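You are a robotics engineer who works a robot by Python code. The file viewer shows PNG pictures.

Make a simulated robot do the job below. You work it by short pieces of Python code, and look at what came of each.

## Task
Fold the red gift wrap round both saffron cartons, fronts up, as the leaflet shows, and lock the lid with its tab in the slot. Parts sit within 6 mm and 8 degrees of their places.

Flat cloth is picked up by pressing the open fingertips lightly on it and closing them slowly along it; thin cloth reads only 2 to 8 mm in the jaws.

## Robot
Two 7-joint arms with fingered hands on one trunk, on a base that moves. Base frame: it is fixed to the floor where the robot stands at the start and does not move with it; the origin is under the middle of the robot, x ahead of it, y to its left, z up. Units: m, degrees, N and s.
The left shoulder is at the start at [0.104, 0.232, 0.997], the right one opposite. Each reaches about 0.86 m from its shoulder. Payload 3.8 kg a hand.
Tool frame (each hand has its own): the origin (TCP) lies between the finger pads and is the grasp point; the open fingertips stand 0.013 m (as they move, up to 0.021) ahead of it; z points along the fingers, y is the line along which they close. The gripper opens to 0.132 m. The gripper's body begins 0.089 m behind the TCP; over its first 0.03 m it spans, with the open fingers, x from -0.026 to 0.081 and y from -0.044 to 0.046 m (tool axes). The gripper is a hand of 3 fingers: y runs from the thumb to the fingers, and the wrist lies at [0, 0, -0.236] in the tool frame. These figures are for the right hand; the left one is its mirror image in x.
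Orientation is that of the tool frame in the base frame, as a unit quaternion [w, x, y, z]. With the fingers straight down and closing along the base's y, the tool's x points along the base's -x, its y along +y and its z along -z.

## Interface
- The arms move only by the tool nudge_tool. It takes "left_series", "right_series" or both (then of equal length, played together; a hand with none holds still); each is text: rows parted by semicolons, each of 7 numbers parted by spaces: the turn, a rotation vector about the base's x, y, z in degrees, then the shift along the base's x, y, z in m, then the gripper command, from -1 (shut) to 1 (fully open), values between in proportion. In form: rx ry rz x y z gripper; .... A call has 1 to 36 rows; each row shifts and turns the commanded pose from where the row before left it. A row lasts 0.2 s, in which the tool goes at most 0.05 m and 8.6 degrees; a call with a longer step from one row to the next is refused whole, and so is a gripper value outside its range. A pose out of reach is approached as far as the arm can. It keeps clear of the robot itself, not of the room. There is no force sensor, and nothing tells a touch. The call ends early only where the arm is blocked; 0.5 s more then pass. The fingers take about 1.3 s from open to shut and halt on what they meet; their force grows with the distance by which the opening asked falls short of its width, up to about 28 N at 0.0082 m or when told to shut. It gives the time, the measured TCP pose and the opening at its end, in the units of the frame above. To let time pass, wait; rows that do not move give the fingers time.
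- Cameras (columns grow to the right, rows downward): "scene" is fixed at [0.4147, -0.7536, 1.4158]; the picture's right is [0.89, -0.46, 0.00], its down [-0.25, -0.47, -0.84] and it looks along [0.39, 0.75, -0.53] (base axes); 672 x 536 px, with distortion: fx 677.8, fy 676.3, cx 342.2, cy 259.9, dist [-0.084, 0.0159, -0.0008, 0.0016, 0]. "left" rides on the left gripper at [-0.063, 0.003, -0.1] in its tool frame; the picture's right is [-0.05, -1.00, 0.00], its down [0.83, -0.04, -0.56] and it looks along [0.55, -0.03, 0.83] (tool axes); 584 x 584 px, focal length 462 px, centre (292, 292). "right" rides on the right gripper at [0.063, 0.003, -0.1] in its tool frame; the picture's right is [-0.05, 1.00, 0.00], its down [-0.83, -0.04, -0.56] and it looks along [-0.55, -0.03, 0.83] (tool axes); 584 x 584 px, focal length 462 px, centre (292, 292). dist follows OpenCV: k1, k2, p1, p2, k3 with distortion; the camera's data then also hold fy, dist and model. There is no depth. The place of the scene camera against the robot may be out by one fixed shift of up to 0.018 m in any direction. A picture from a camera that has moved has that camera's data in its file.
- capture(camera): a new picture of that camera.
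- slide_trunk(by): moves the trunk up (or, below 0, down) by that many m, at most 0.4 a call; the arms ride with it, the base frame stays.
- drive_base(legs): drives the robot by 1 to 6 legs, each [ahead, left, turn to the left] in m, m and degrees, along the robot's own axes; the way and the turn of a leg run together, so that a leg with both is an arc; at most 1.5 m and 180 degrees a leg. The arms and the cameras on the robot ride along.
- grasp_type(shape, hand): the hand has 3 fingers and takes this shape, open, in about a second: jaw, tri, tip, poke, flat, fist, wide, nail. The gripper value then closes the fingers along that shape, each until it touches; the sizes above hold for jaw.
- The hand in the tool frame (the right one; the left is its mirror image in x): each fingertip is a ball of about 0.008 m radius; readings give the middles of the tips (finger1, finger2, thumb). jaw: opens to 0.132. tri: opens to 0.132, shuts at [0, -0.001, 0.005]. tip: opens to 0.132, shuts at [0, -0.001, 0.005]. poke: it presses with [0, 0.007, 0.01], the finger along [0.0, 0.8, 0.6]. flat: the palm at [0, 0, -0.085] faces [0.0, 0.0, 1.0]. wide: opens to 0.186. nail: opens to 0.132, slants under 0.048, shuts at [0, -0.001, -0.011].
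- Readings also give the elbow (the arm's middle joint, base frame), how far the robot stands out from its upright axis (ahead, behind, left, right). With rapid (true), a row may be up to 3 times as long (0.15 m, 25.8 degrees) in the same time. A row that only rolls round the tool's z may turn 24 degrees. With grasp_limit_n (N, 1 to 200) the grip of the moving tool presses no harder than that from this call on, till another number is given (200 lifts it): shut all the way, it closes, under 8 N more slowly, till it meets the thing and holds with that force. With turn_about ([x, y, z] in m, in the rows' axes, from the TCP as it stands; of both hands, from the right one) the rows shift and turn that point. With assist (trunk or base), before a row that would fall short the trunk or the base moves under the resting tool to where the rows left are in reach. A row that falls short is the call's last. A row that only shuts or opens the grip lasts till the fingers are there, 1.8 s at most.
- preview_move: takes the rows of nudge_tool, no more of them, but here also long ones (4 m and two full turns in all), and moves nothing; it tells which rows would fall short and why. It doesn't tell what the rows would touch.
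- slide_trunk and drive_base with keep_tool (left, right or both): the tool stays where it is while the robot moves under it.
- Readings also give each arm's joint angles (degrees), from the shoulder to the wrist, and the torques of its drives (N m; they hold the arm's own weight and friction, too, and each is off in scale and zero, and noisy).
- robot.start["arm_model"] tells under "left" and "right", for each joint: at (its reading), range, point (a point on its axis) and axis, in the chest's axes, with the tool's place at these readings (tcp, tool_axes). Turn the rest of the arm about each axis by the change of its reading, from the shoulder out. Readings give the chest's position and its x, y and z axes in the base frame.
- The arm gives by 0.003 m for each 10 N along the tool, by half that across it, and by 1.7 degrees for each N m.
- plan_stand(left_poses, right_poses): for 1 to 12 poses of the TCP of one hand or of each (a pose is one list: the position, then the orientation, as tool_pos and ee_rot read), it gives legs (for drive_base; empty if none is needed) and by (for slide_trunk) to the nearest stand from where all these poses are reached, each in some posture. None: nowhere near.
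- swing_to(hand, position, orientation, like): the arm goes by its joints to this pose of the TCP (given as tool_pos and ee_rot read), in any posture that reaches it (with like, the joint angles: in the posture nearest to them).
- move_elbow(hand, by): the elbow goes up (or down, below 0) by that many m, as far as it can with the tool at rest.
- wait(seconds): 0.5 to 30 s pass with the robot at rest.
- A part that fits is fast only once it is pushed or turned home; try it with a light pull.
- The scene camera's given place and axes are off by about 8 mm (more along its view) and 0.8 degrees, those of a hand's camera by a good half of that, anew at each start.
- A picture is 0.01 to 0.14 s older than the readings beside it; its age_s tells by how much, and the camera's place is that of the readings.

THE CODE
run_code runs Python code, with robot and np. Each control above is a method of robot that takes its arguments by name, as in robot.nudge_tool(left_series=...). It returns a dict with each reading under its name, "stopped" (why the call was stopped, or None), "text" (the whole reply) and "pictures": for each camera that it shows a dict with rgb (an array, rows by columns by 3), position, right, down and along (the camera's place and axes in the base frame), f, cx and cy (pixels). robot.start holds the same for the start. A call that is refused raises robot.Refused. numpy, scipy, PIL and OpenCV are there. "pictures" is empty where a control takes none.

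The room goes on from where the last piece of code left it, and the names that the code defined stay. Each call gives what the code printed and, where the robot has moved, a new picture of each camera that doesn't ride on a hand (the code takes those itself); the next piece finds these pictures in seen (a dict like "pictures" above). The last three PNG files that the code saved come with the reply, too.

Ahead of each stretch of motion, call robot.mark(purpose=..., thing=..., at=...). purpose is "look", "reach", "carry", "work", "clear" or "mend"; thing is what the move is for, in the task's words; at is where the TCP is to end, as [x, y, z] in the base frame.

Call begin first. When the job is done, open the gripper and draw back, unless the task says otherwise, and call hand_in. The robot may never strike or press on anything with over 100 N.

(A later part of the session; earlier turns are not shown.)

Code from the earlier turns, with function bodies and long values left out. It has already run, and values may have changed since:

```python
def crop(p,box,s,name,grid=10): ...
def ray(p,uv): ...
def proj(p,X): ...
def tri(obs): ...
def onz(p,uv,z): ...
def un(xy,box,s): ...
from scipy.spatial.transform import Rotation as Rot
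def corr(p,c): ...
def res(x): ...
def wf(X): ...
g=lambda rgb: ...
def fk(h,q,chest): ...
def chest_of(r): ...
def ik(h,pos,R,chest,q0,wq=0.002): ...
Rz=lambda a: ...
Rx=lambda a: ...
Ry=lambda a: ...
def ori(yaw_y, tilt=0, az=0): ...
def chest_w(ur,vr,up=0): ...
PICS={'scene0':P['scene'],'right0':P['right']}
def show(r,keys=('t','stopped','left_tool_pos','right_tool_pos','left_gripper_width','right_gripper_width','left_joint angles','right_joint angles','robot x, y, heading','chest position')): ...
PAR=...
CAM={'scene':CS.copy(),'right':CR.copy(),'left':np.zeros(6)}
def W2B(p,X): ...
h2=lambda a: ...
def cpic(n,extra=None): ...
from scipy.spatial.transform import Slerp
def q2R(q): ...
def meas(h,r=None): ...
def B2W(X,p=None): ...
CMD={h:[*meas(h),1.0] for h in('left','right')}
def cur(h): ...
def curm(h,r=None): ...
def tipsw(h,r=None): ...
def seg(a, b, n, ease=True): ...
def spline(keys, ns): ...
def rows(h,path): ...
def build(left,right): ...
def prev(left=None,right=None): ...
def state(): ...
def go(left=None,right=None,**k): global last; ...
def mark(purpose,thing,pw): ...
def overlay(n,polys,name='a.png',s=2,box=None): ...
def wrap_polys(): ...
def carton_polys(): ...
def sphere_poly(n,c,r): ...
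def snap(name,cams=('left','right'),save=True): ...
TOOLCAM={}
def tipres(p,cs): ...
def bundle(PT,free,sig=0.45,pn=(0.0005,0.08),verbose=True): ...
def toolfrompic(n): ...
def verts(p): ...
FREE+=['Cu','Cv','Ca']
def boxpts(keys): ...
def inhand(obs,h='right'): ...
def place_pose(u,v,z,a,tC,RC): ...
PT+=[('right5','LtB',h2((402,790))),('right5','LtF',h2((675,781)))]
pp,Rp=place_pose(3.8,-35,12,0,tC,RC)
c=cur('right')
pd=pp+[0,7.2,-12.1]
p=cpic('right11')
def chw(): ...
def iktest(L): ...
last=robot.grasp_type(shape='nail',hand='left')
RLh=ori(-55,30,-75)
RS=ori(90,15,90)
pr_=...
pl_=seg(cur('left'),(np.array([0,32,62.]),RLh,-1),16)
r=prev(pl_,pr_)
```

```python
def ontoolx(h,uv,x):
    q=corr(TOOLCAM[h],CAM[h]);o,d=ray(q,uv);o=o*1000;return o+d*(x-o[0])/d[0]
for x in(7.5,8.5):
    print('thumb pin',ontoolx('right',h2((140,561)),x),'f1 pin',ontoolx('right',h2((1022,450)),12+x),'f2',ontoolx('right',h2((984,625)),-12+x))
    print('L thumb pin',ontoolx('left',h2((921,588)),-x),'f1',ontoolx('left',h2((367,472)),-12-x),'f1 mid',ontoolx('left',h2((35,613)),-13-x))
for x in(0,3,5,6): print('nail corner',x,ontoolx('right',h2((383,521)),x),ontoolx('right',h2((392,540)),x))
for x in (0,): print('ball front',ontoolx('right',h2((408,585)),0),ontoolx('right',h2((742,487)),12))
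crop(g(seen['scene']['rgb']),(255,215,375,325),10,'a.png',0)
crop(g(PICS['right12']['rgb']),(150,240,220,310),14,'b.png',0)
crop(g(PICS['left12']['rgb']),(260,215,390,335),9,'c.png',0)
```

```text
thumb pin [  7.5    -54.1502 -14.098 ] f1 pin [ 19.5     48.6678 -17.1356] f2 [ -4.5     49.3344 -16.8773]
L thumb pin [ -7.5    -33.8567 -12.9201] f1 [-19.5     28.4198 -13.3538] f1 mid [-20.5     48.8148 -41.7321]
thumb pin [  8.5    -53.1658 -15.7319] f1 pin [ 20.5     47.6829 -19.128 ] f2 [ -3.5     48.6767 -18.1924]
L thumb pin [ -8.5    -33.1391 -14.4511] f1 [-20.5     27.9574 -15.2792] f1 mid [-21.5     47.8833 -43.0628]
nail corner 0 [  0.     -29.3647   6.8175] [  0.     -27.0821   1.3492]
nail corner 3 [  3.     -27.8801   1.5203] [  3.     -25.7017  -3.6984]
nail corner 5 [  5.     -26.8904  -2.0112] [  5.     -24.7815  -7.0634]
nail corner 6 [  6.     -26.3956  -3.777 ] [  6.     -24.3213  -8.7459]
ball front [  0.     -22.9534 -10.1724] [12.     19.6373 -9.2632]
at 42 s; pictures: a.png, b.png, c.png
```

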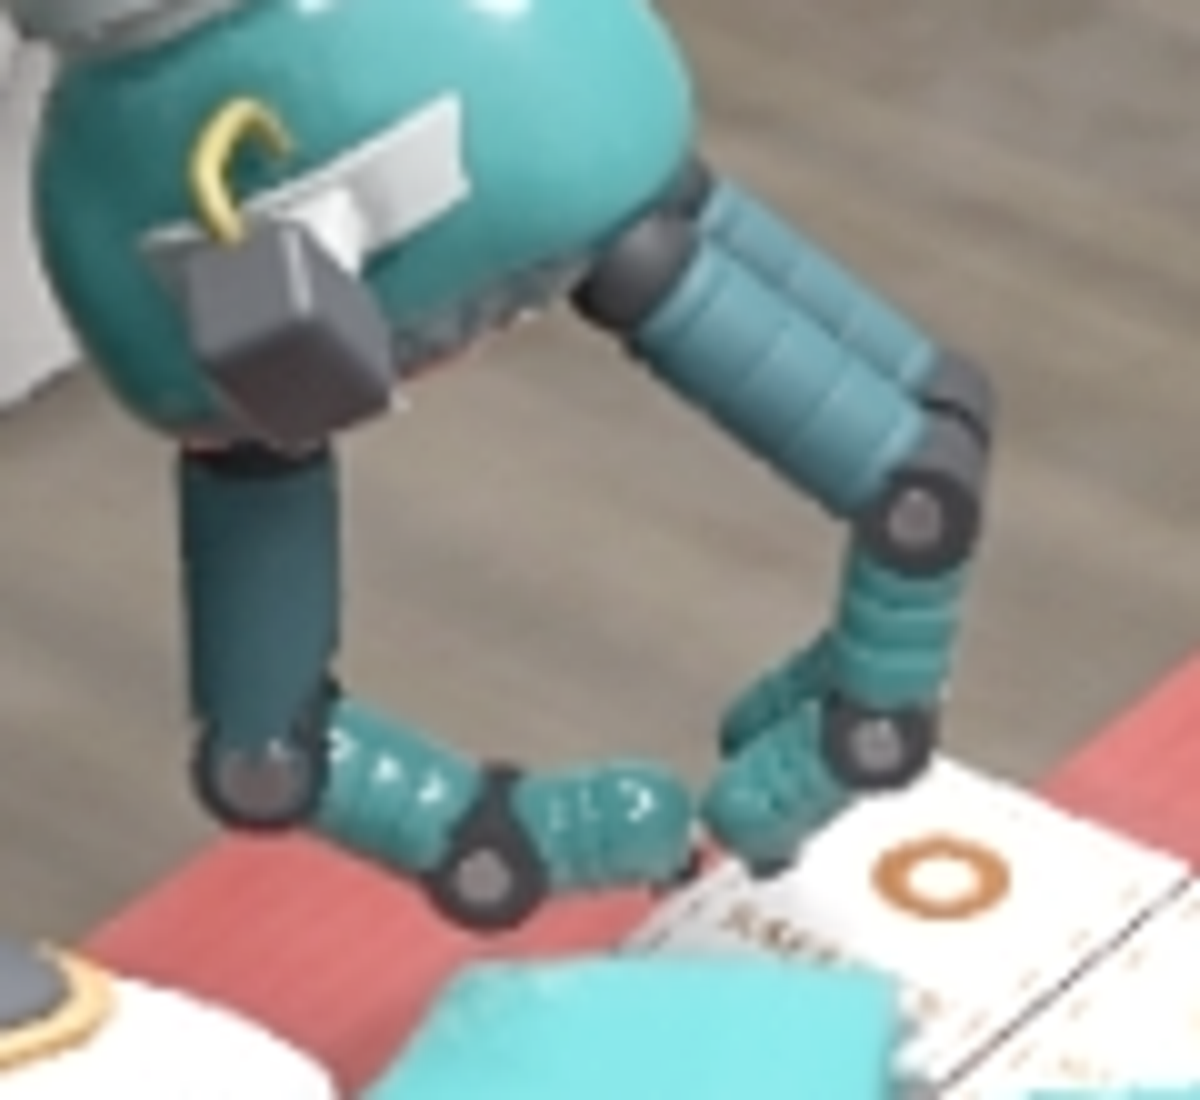

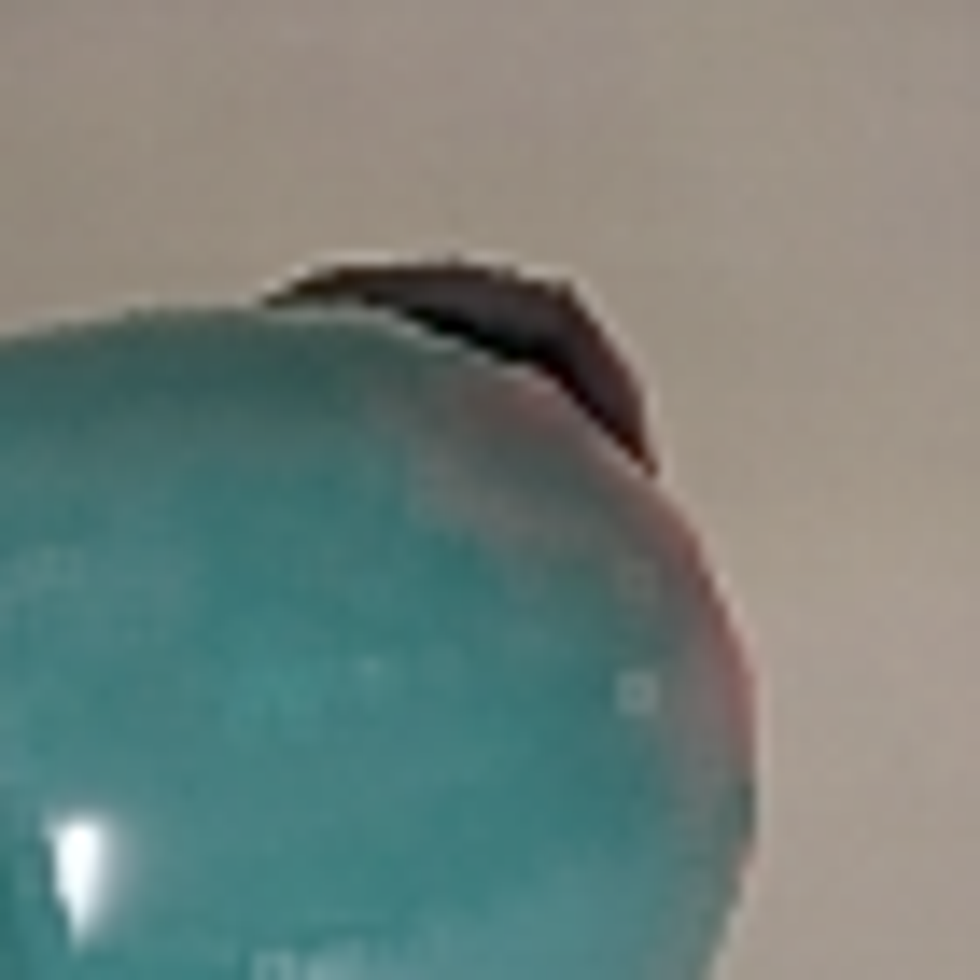

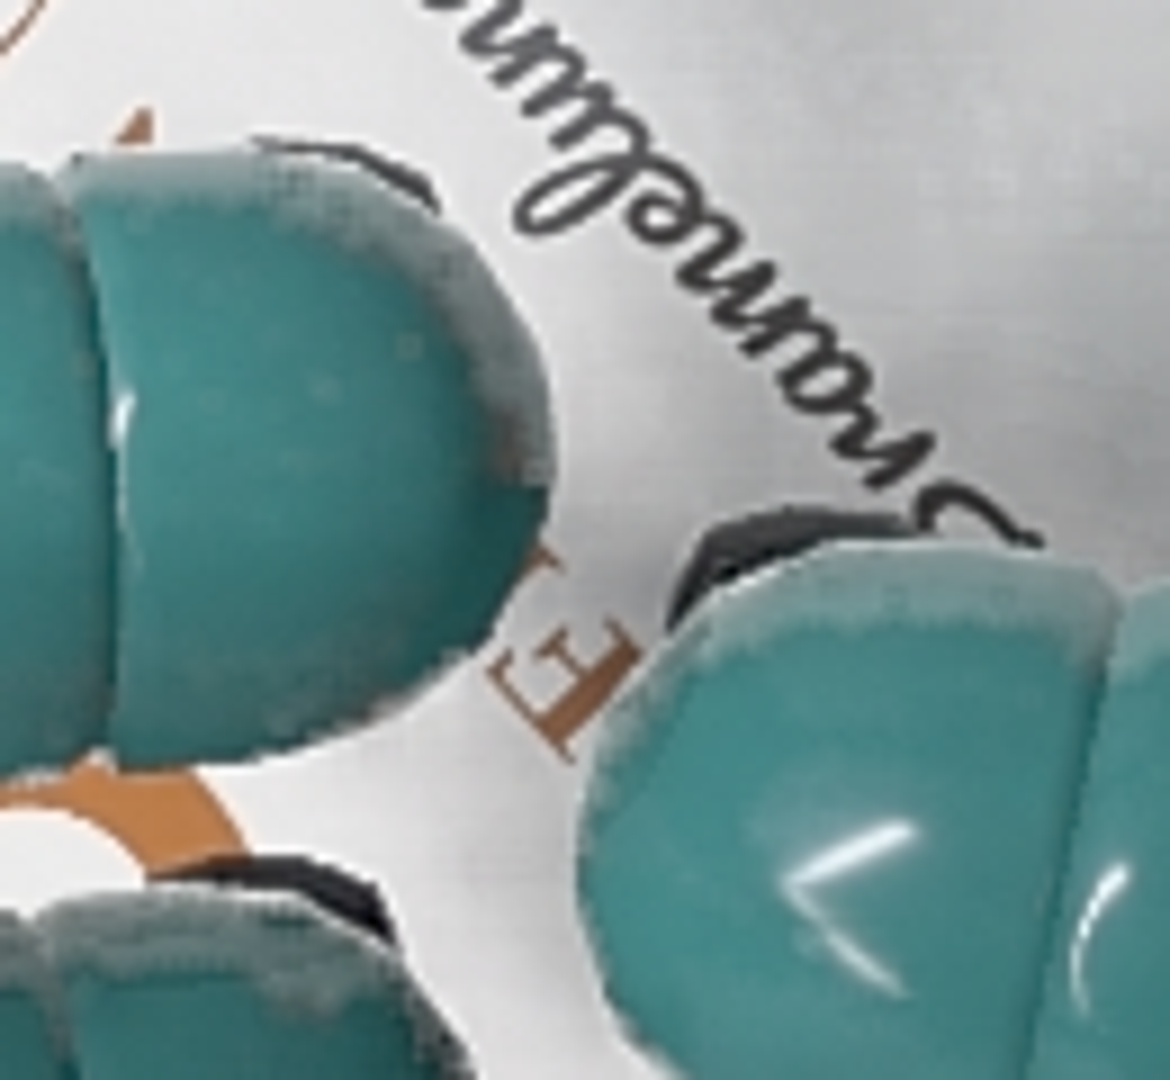

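```python
for k,a in dict(RtF=(418,224),RtB=(472,621),lidR=(824,1027),tabR=(935,995),ttR=(945,1027)).items(): PT.append(('right12',k,h2(a)))
for k,a in dict(RtF=(539,483),RtB=(762,473),RcF=(345,372),FcR=(133,244)).items(): PT.append(('right11',k,h2(a)))
for k,a in dict(RtB=(68,65),lidL=(319,1010),LtB=(967,1061)).items(): PT.append(('left12',k,h2(a)))
ex=bundle(PT,FREE,pn=(0.0007,0.12),verbose=False);print({k:np.round(v[:3]*1000,1) for k,v in ex.items()})
THN=np.array([0,-31.4,-11.])   # thumb ball centre, nail shape at g=-0.39
KN_L=np.array([0,-33.3,-15.5])  # left thumb's last knuckle, shut nail shape
def at(pt,R,off,g): return (np.array(pt,float)-R@off,R,g)
RS=ori(90,6.5,90)
a_r=at([22,-163,7.3],RS,THN,-0.39);a_l=at([-18,42,44.5],RLh,KN_L,-1)
print(a_r[0],a_l[0])
tq0=(last['left_joint torques'],last['right_joint torques'])
pr_=spline([cur('right'),at([22,-163.5,14],RS,THN,-0.39),a_r],[3,3])
pl_=spline([cur('left'),(a_l[0]+[0,0,5],RLh,-1),a_l],[3,3])
mark('reach','gift wrap flap 1 (right)',a_r[0])
go(pl_,pr_);print(last['right_fingertips'],last['left_fingertips']);print(tq0,last['left_joint torques'],last['right_joint torques']);snap('13')
```

```text
cost 112 n 441 x=781.9(0.4) y=-95.8(0.4) z=780.0(1.1) yaw=25.0(0.1) hl=65.7(0.1) hw=60.2(0.1) sw=42.3(0.2) sf=49.7(0.2) sb=57.7(0.2) sa=-13.8(0.2) fw=43.3(0.2) ff=40.4(0.4) ft=17.5(0.3) bw=46.5(0.4) ll=125.8(0.4) lw=59.7(0.2) tw=19.4(0.3) tl=21.8(0.5) tt=13.0(0.4) s0=4.2(0.5) sl=20.5(0.2) Au=175.5(0.4) Av=-168.3(0.3) Aa=96.2(0.2) Bu=286.0(0.5) Bv=-136.1(0.3) Ba=76.2(0.1) cl=117.8(0.2) cw=55.7(0.2) ch=37.5(0.1) rv=8.6(0.5) dzv=1.4(1.3) Cu=113.0(0.3) Cv=-171.2(0.2) Ca=99.7(0.1)
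scene [-1.0415 -3.9022 15.8442] [-1.1296  0.8679  0.1134]
right [-0.0632  2.3134 -8.1117] [-0.203   0.1324 -0.4444]
left [-4.5452 -1.6478 -0.808 ] [-0.0035 -0.1335  0.1205]
{'left1': array([-0.3,  0.2, -0.4]), 'left12': array([-0.5, -0.4,  0.2]), 'left2': array([-0.5,  0.5,  0.1]), 'right0': array([-0.3, -0. , -0.1]), 'right1': array([-0.1,  0.4, -0.1]), 'right11': array([-0.1, -0.3,  0. ]), 'right12': array([0. , 0.5, 0.8]), 'right2': array([ 0.9, -0.6,  0.1]), 'right3': array([ 0. , -1. , -0.9]), 'right5': array([ 0.2,  0.1, -0.3]), 'right7': array([-0.1, -0.1,  0.2])}
[  22.     -130.5566   -0.0747] [ 2.0209 11.2858 46.7225]
left 6 rows, max step [0.011 0.002]
right 6 rows, max step [0.014 2.833]
t 43.7
left meas [ 3.3 11.9 48.5] err [1.2 0.7 1.8] rot err [ 0.1 -0.2  0.3] w 0.0 q [106.3, 48.7, -80.6, 112.3, -102.3, 52.7, -144.0] elbow [-71. 416. 301.]
right meas [  21.6 -130.9    0.1] err [-0.4 -0.4  0.2] rot err [-0.   0.1 -0. ] w 0.0405 q [95.0, 72.0, -76.2, 109.6, 89.6, -72.1, -31.2] elbow [-153. -395.  300.]
[[0.0122, 0.0277, -0.0112], [-0.0128, 0.028, -0.0111], [0.0, -0.0293, -0.0123]] [[-0.0125, 0.0016, -0.0119], [0.0119, 0.0019, -0.012], [0.0005, -0.0069, -0.0135]]
([20.17, 4.08, 5.65, -0.14, -0.16, -0.49, 0.04], [8.97, 8.89, 5.02, -0.64, 0.25, -0.03, 0.0]) [20.54, 4.47, 5.68, -0.38, -0.1, -0.59, 0.03] [9.35, 8.25, 4.44, -0.46, 0.05, -0.08, -0.03]
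at 44 s; pictures: scene, left.png, right.png
```

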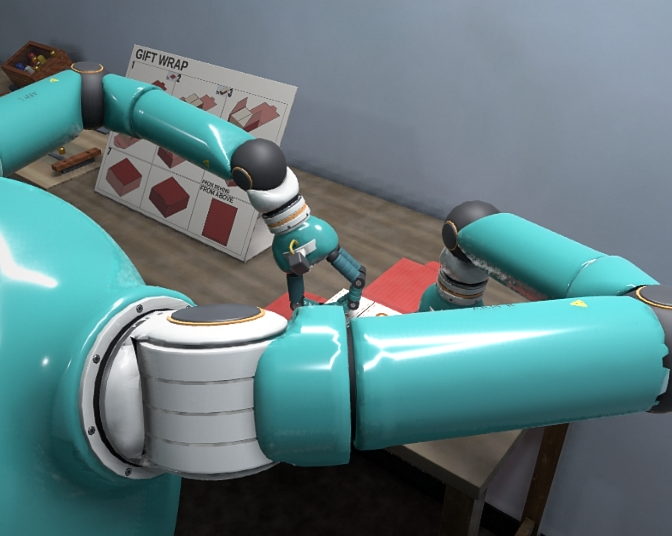

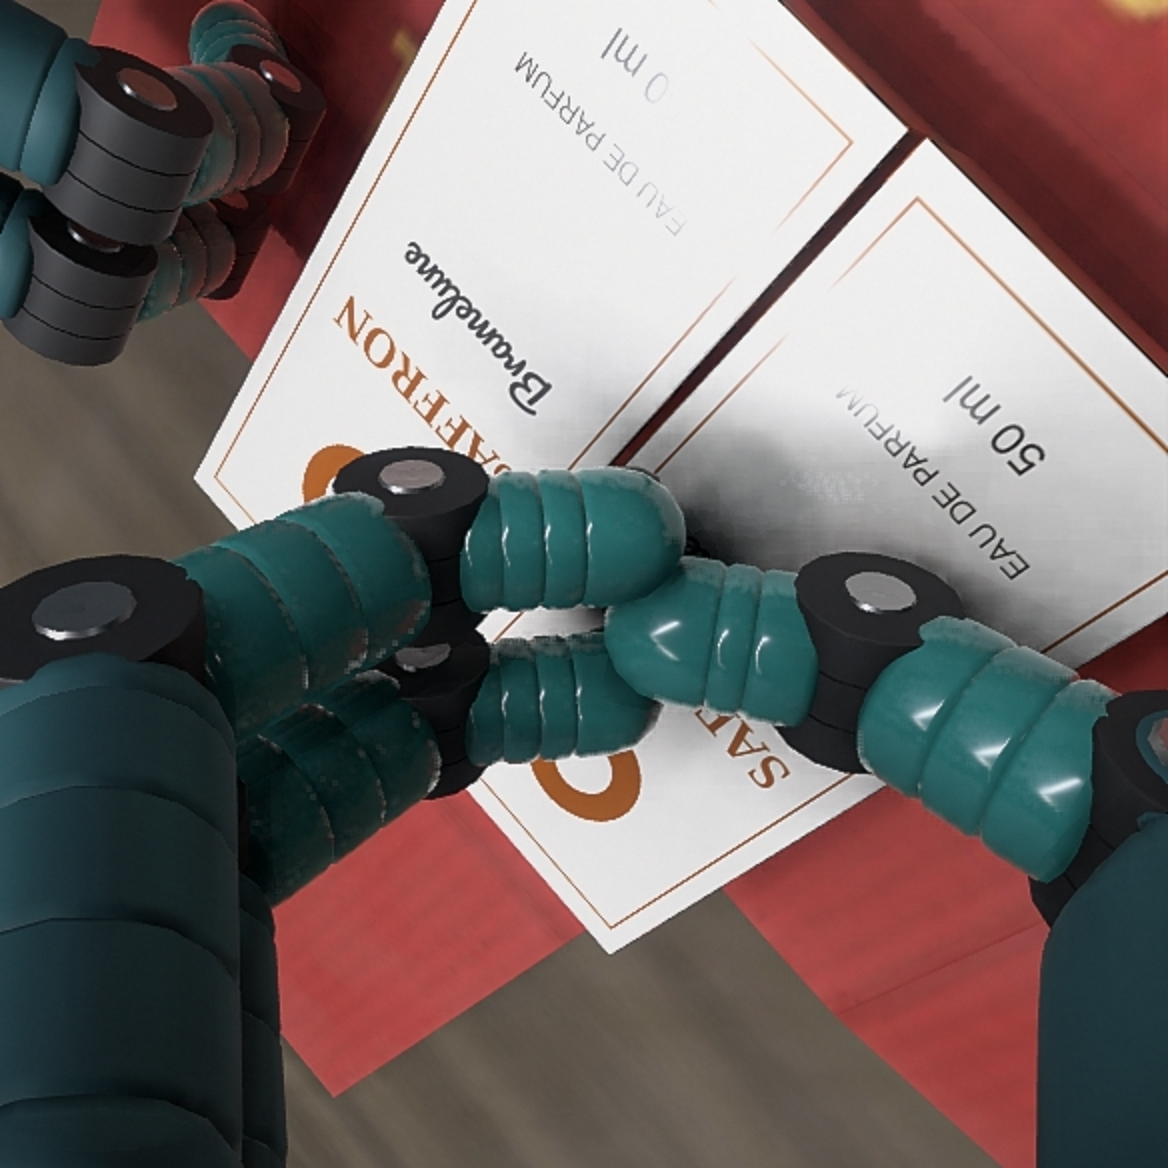

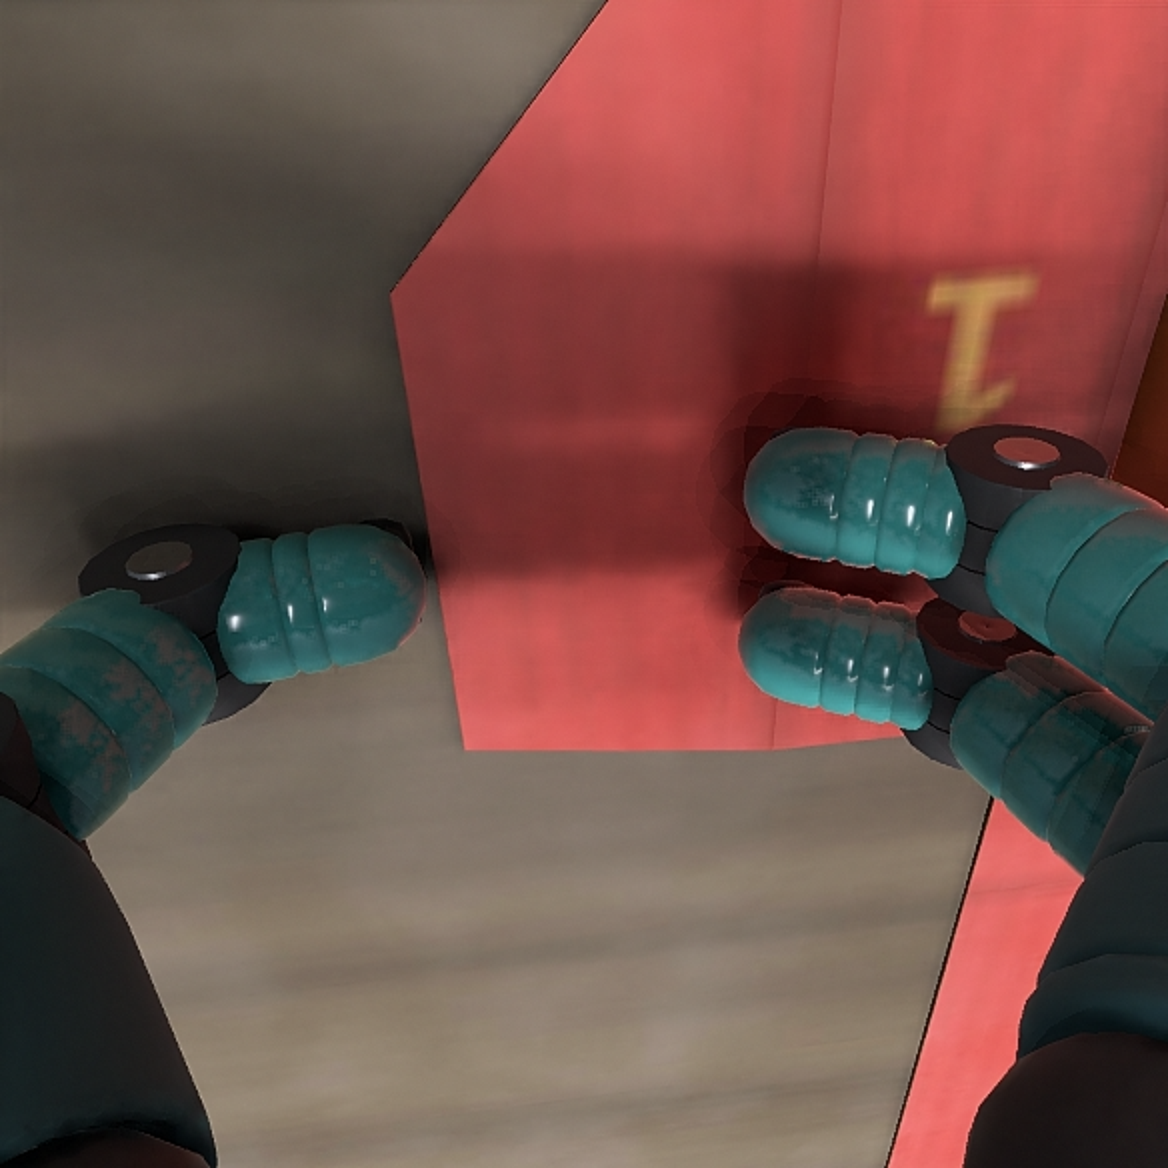

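```python
mark('work','gift wrap flap 1 (right)',at([22,-150,25],RS,THN,0)[0])
go(None,seg(cur('right'),at([22,-156,7.3],RS,THN,-0.39),4,ease=False));print(last['right_fingertips'],last['right_joint torques']);snap('14',cams=('right',),save=False)
go(None,spline([cur('right'),at([22,-155.3,13],RS,THN,-0.39),at([22,-154,22],RS,THN,-0.39)],[2,2]));print(last['right_fingertips']);snap('15',cams=('right',))
crop(g(PICS['right14']['rgb']),(100,120,340,400),4,'a.png',0)
```

```text
right 4 rows, max step [0.002 0.   ]
t 44.8
left meas [ 3.5 12.  48.6] err [1.5 0.7 1.9] rot err [ 0.2 -0.1  0.1] w 0.0 q [106.3, 48.8, -80.6, 112.3, -102.3, 52.7, -144.1] elbow [-71. 416. 301.]
right meas [  22.3 -123.1    1.1] err [0.3 0.5 1.2] rot err [ 0.1  0.1 -0. ] w 0.0406 q [95.3, 71.0, -76.1, 109.5, 89.4, -72.4, -30.3] elbow [-147. -389.  299.]
[[0.0122, 0.0277, -0.0112], [-0.0128, 0.028, -0.0111], [-0.0009, -0.0316, -0.012]] [9.43, 7.9, 4.9, 0.12, 0.26, 0.26, 0.01]
right 4 rows, max step [0.005 0.   ]
t 46.2
left meas [ 3.5 12.2 48.6] err [1.5 0.9 1.9] rot err [ 0.1 -0.1  0.3] w 0.0 q [106.3, 48.8, -80.6, 112.3, -102.3, 52.7, -144.1] elbow [-70. 422. 299.]
right meas [  21.6 -121.3   16.2] err [-0.4  0.2  1.6] rot err [ 0.1  0.1 -0. ] w 0.0402 q [96.4, 71.6, -75.2, 110.3, 90.6, -73.8, -29.9] elbow [-145. -388.  307.]
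[[0.0122, 0.0277, -0.0112], [-0.0128, 0.028, -0.0111], [0.0001, -0.028, -0.0118]]
at 46 s; pictures: scene, right.png, a.png
```

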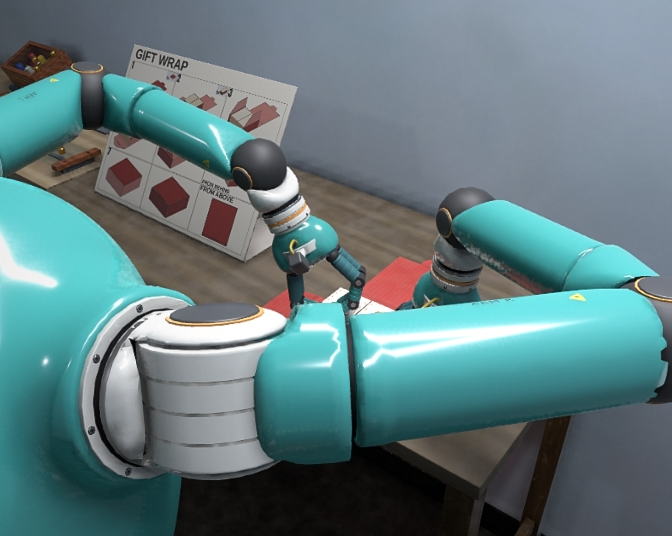

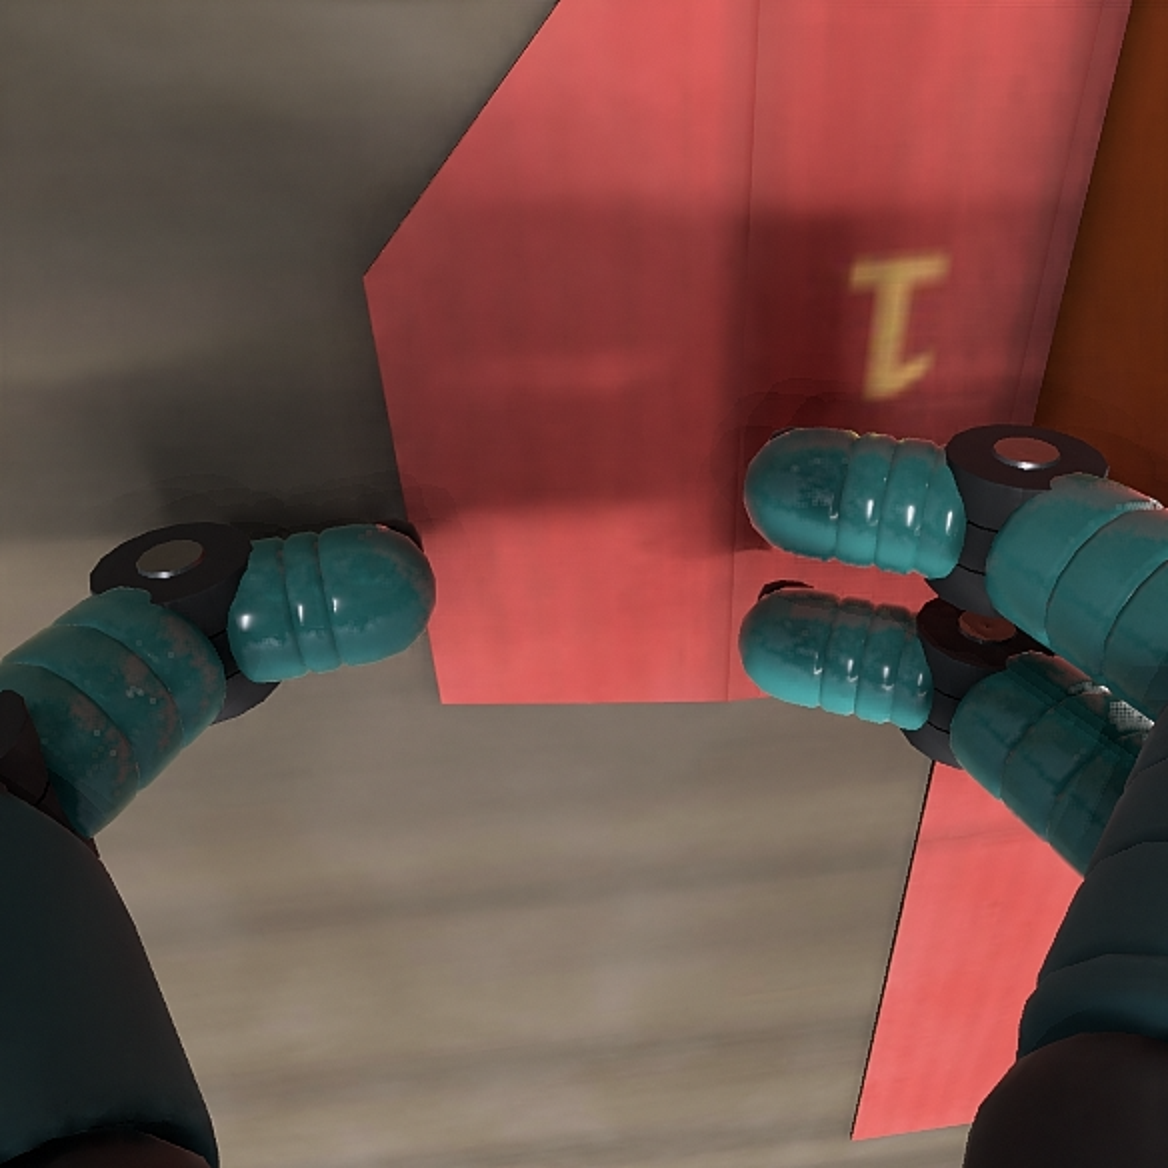

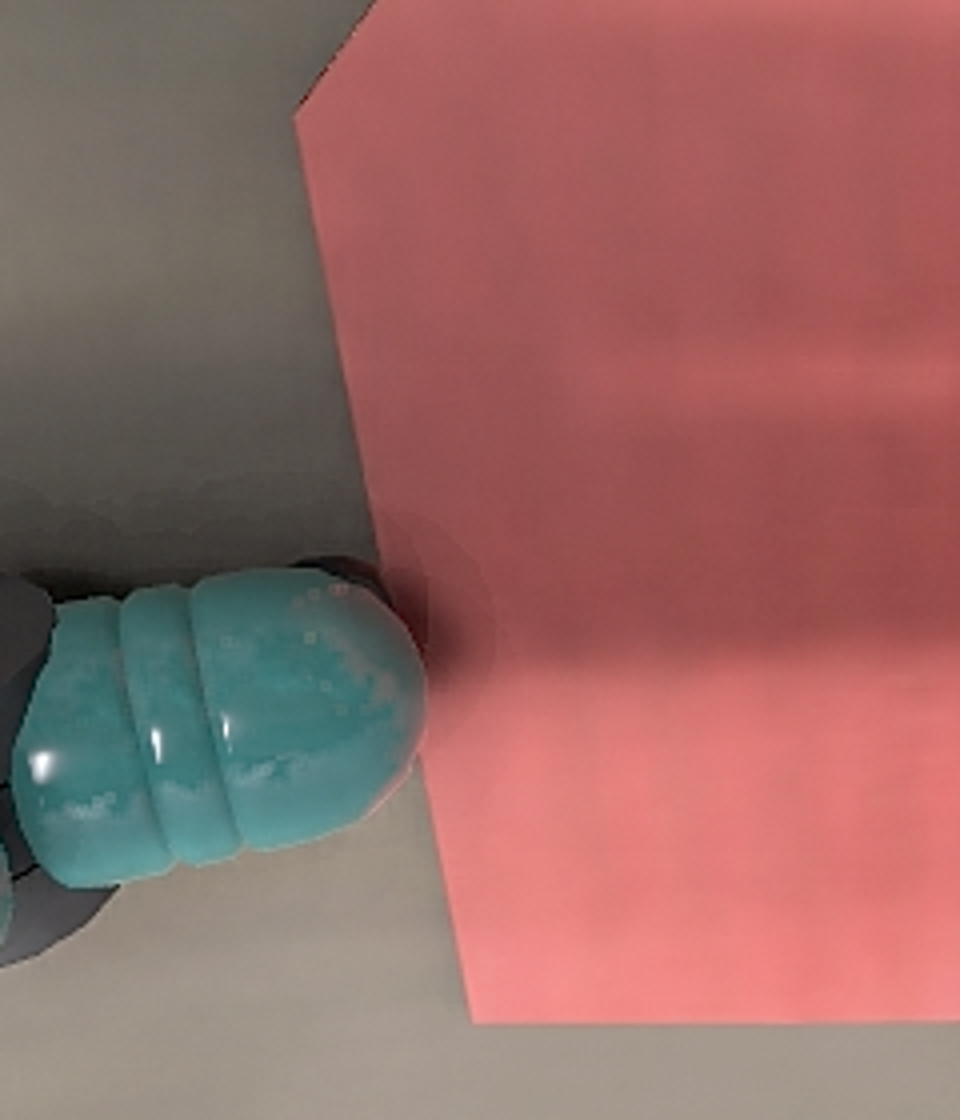

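```python
def flapfit(n,a,b,lid=None):
    p=cpic(n)
    for z in(0,3,6,9,12,15):
        A,B=[B2W(onz(p,h2(x),(PAR['z']+z)/1000)) for x in(a,b)]
        print(n,z,np.round(A,1),np.round(B,1),round(np.linalg.norm(A-B),1))
    if lid: print('lid',B2W(onz(p,h2(lid),PAR['z']/1000)))
flapfit('right13',(391,293),(465,750))
u14=lambda x,y:(2*(x/4+100),2*(y/4+120))
flapfit('right14',u14(295,118),u14(473,1024))
flapfit('right15',(364,274),(442,704),(853,1140))
overlay('right15',wrap_polys(),'a.png');overlay('right14',wrap_polys(),'b.png')
```

```text
right13 0 [ -12.9 -153.8    0. ] [  58.7 -153.7    0. ] 71.6
right13 3 [ -13.7 -153.5    3. ] [  55.8 -153.4    3. ] 69.6
right13 6 [ -14.6 -153.1    6. ] [  53.  -153.1    6. ] 67.6
right13 9 [ -15.4 -152.8    9. ] [  50.2 -152.8    9. ] 65.6
right13 12 [ -16.2 -152.5   12. ] [  47.4 -152.4   12. ] 63.6
right13 15 [ -17.1 -152.2   15. ] [  44.6 -152.1   15. ] 61.6
right14 0 [ -11.8 -150.5    0. ] [  60.2 -149.8    0. ] 72.0
right14 3 [ -12.6 -150.1    3. ] [  57.4 -149.4    3. ] 70.0
right14 6 [ -13.5 -149.6    6. ] [  54.6 -149.     6. ] 68.1
right14 9 [ -14.3 -149.2    9. ] [  51.8 -148.5    9. ] 66.1
right14 12 [ -15.2 -148.7   12. ] [  48.9 -148.1   12. ] 64.1
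right14 15 [ -16.  -148.2   15. ] [  46.1 -147.6   15. ] 62.2
right15 0 [ -13.1 -147.5    0. ] [  59.6 -147.     0. ] 72.7
right15 3 [ -13.9 -147.1    3. ] [  57.  -146.6    3. ] 70.9
right15 6 [ -14.6 -146.7    6. ] [  54.5 -146.3    6. ] 69.1
right15 9 [ -15.4 -146.3    9. ] [  51.9 -145.9    9. ] 67.4
right15 12 [ -16.2 -145.9   12. ] [  49.4 -145.5   12. ] 65.6
right15 15 [ -16.9 -145.5   15. ] [  46.9 -145.1   15. ] 63.8
lid [237.2996 -53.0787   0.    ]
at 46 s; pictures: a.png, b.png
```

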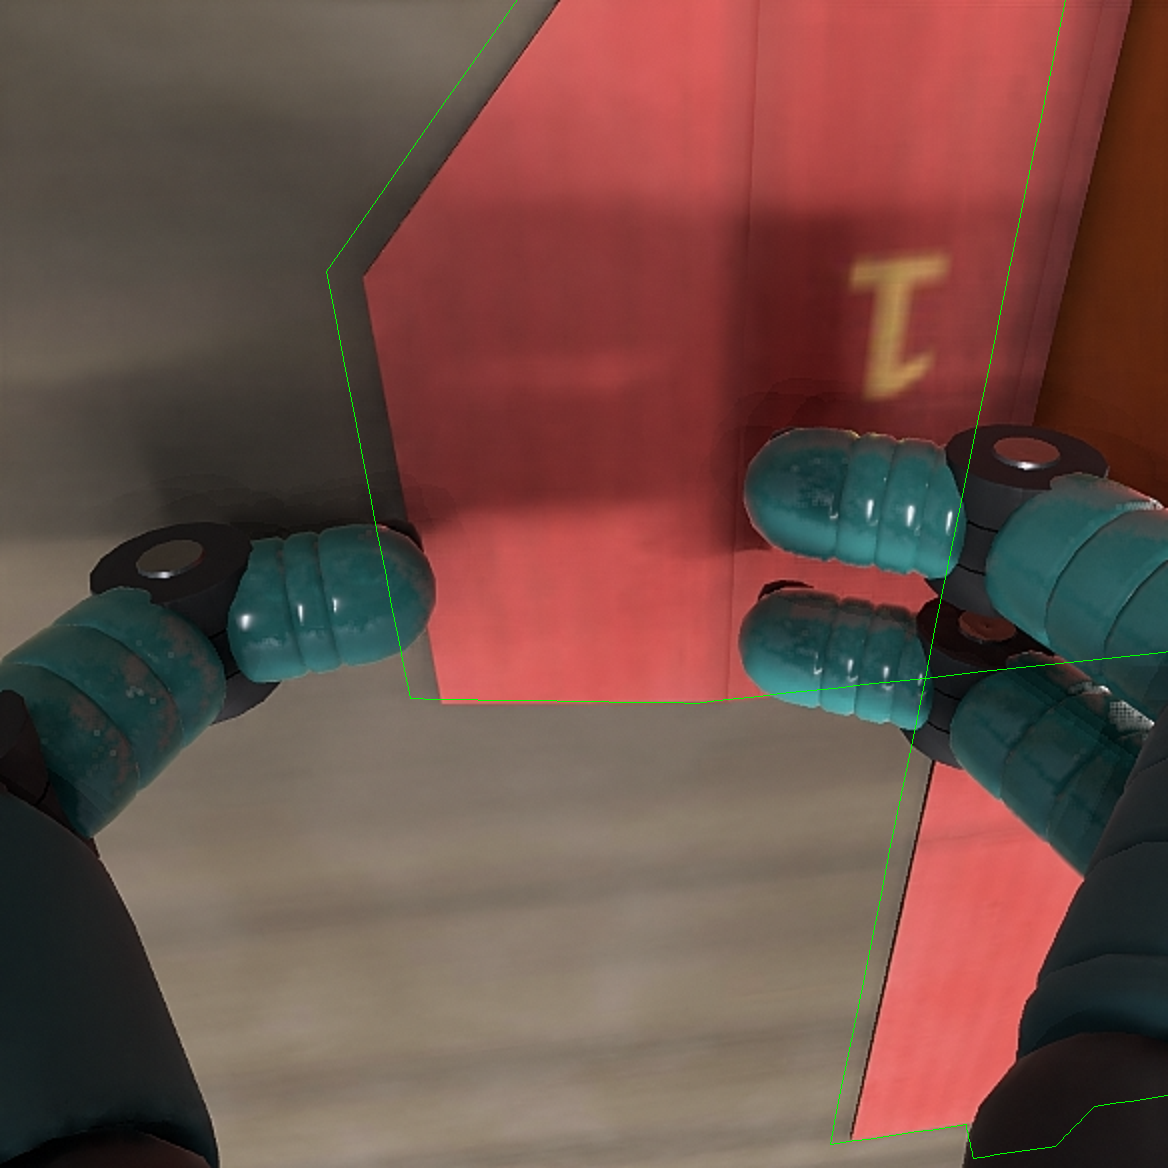

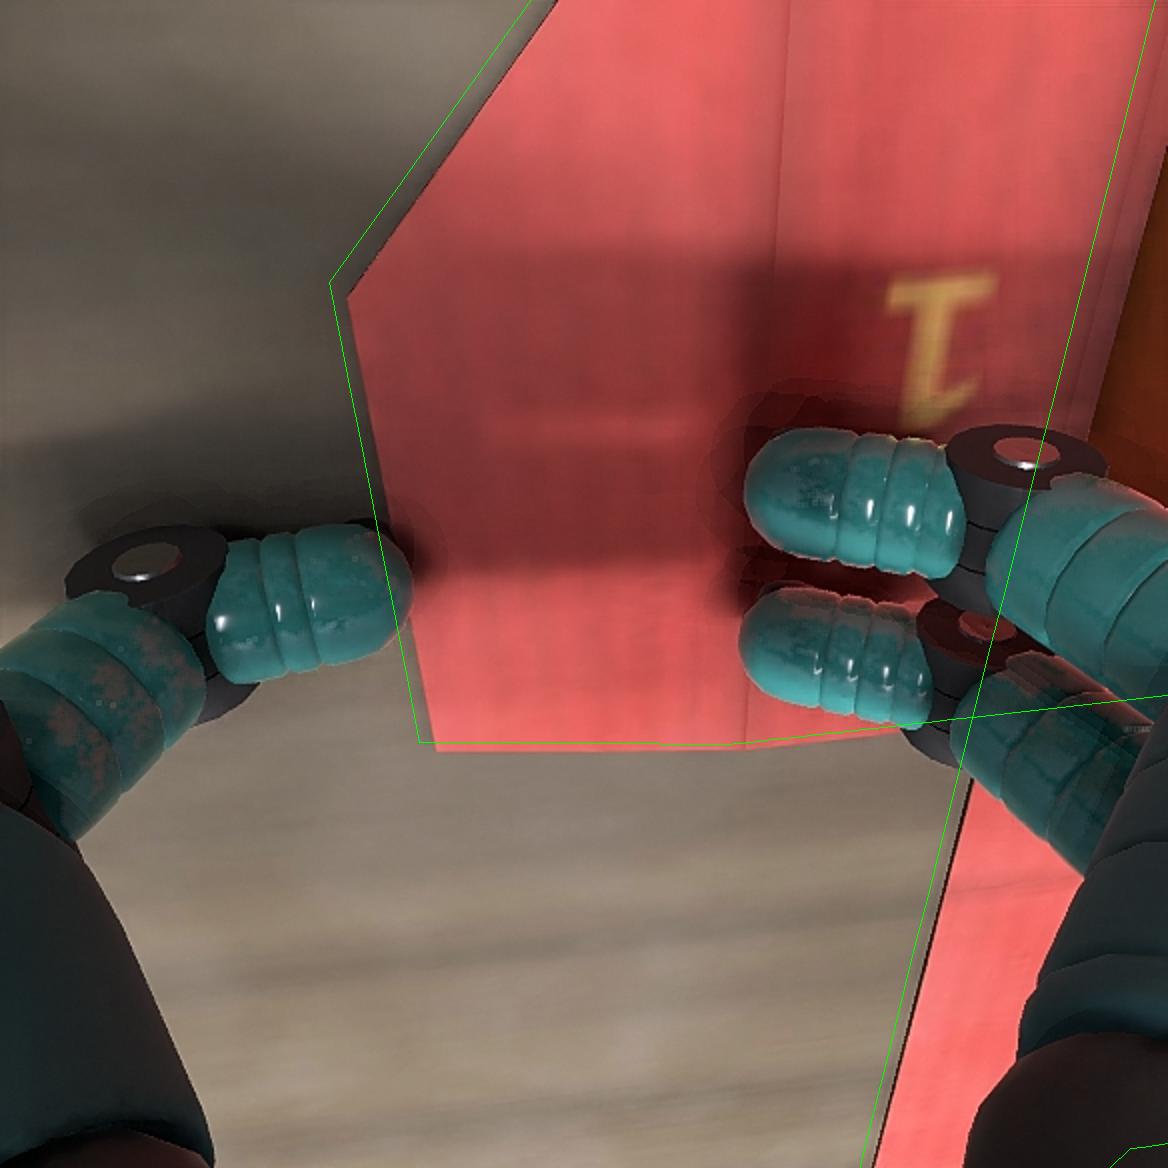

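```python
snap('16',cams=('left',))
for n in('left13','left16'):
    p=cpic(n);print(n,np.round(B2W(p['position']),1))
p=cpic('right15')
print('crease',[np.round(B2W(onz(p,h2(a),PAR['z']/1000)),1) for a in[(1104,0),(1018,420)]],'carton foot',[np.round(B2W(onz(p,h2(a),PAR['z']/1000)),1) for a in[(1131,0),(1036,420)]])
p=cpic('right13')
print('carton foot before',[np.round(B2W(onz(p,h2(a),PAR['z']/1000)),1) for a in[(1168,292),(1122,478)]])
crop(g(PICS['right15']['rgb']),(470,0,584,230),5,'a.png')
print(last['left_fingertips'])
```

```text
left13 [-60.5  20.3 149.8]
left16 [-60.3  20.5 149.8]
crease [array([-38.4, -55.3,   0. ]), array([ 15.8, -53.8,   0. ])] carton foot [array([-38.3, -51.9,   0. ]), array([ 16.1, -50.9,   0. ])]
carton foot before [array([ -5.6, -57.9,   0. ]), array([ 20.7, -56.3,   0. ])]
[[-0.0125, 0.0016, -0.0119], [0.0119, 0.0019, -0.012], [0.0005, -0.0069, -0.0135]]
at 46 s; pictures: left.png, a.png
```

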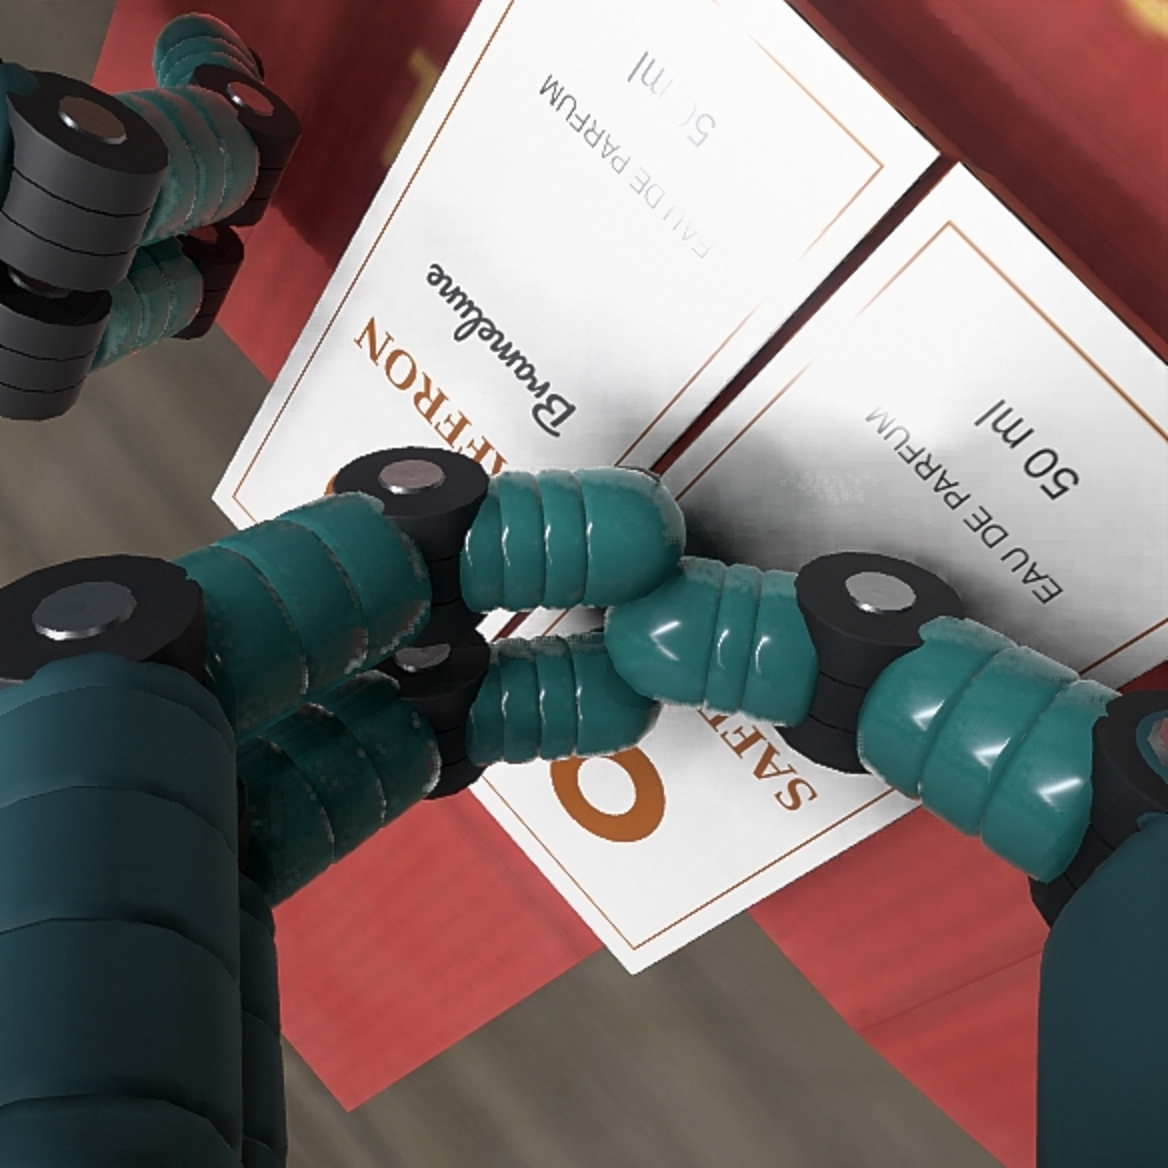

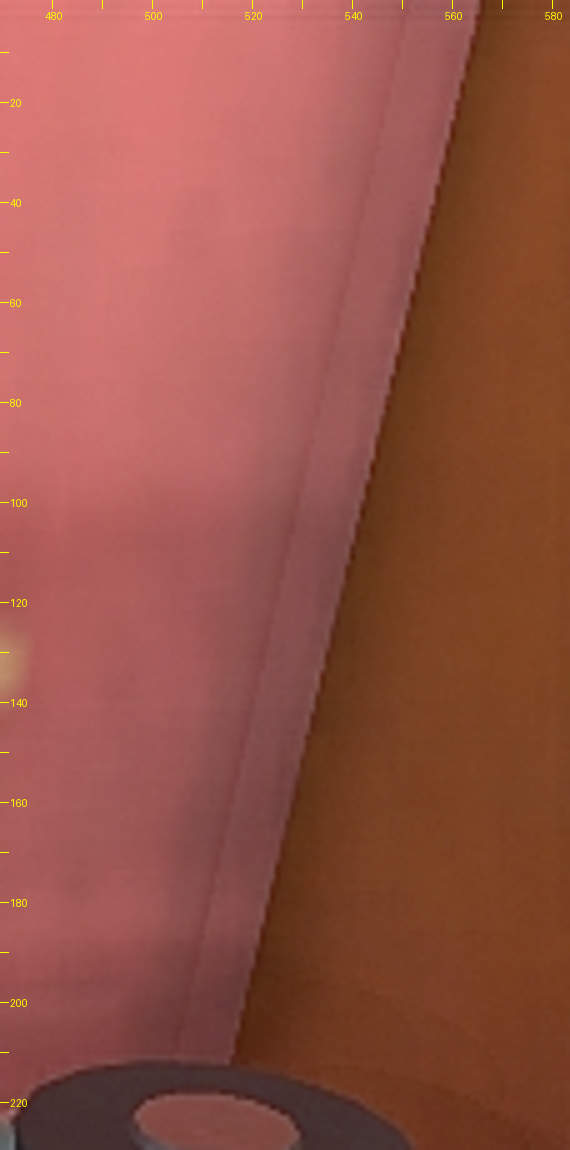

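```python
RV_r=ori(90);RV_l=ori(-45)
iktest([('left','press',[30,122,10],RV_l),('left','dragend',[-42,122,10],RV_l),('right','dragend',[-42,-110,10],RV_r),
('right','under90',[-138,-92,-18],ori(90,55,90)),('right','under70',[-138,-92,-18],ori(70,55,70)),('right','up',[-60,-70,70],ori(90,45,90)),('right','top',[-55,-25,50],ori(90,30,90)),
('left','hold',[-60,36,45],ori(-50,20,-80)),('left','under90',[-138,104,-18],ori(-90,55,-90)),('left','under70',[-138,104,-18],ori(-70,55,-70)),('left','up',[-60,80,70],ori(-70,45,-80)),('left','top',[-55,35,50],ori(-60,30,-80))])
pr_=seg(cur('right'),(np.array([30,-118,48.]),RV_r,-0.39),6)
pl_=spline([cur('left'),(np.array([10,40,66.]),Slerp([0,1],Rot.from_matrix([RLh,RV_l]))(0.35).as_matrix(),-1),(np.array([30,122,62.]),RV_l,-1)],[3,5])
mark('mend','gift wrap',[30,-110,10])
go(pl_,pr_)
last=robot.grasp_type(shape='jaw',hand='right')
last=robot.grasp_type(shape='jaw',hand='left')
CMD['left'][2]=1;CMD['right'][2]=1
print(tipsw('left'),tipsw('right'))
snap('17')
```

```text
left press [ 111.   46.  -87.   99.  -89.   76. -148.] 0.0 0.0 [-64. 397. 317.]
left dragend [ 112.   49.  -89.  114.  -92.   75. -134.] 0.0 0.0 [-68. 409. 326.]
right dragend [ 98.  71. -78. 124.  84. -79. -14.] 0.0 0.0 [-143. -385.  306.]
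right under90 [ 39.  90. -48. 127. 132. -31. -86.] 0.0 0.0 [-309. -480.  267.]
right under70 [ 35.  96. -54. 138. 107.  -4. -56.] 0.0 0.0 [-324. -485.  293.]
right up [ 77.  91. -63. 126. 122. -42. -55.] 0.0 0.0 [-245. -458.  316.]
right top [ 90.  77. -69. 127.  95. -54. -22.] 0.0 0.0 [-174. -414.  298.]
left hold [ 110.   48.  -83.  121.  -99.   62. -131.] 0.0 0.0 [-68. 411. 315.]
left under90 [  93.   73. -105.  133. -135.    5. -167.] 0.0 0.0 [-157.  547.  281.]
left under70 [  51.   69.  -65.  143. -158.   33. -150.] 0.0 0.0 [-247.  578.  167.]
left up [  99.   71.  -82.  133. -107.   32. -159.] 0.0 0.0 [-139.  531.  309.]
left top [ 105.   54.  -81.  124. -105.   52. -142.] 0.0 0.0 [-82. 446. 303.]
left 8 rows, max step [0.02  4.106]
right 8 rows, max step [0.007 1.324]
t 48.3
left meas [ 28.9 125.1  63.3] err [-1.1  3.1  1.3] rot err [0.3 0.1 0. ] w 0.0 q [115.9, 48.3, -84.9, 100.0, -84.6, 80.6, -148.4] elbow [-63. 403. 346.]
right meas [  30.2 -118.8   48.8] err [ 0.2 -0.8  0.8] rot err [ 0.   0.1 -0.1] w 0.0405 q [102.4, 68.1, -75.3, 108.5, 91.0, -83.2, -26.7] elbow [-129. -367.  320.]
[[ 70.7858  66.7915  56.5643]
 [ 86.9908  84.3835  55.4933]
 [-22.2746 175.1647  57.6104]] [[  17.6902  -45.9241   42.7461]
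 [  41.2898  -45.9494   42.5   ]
 [  30.0316 -195.2379   43.7571]]
at 50 s; pictures: scene, left.png, right.png
```

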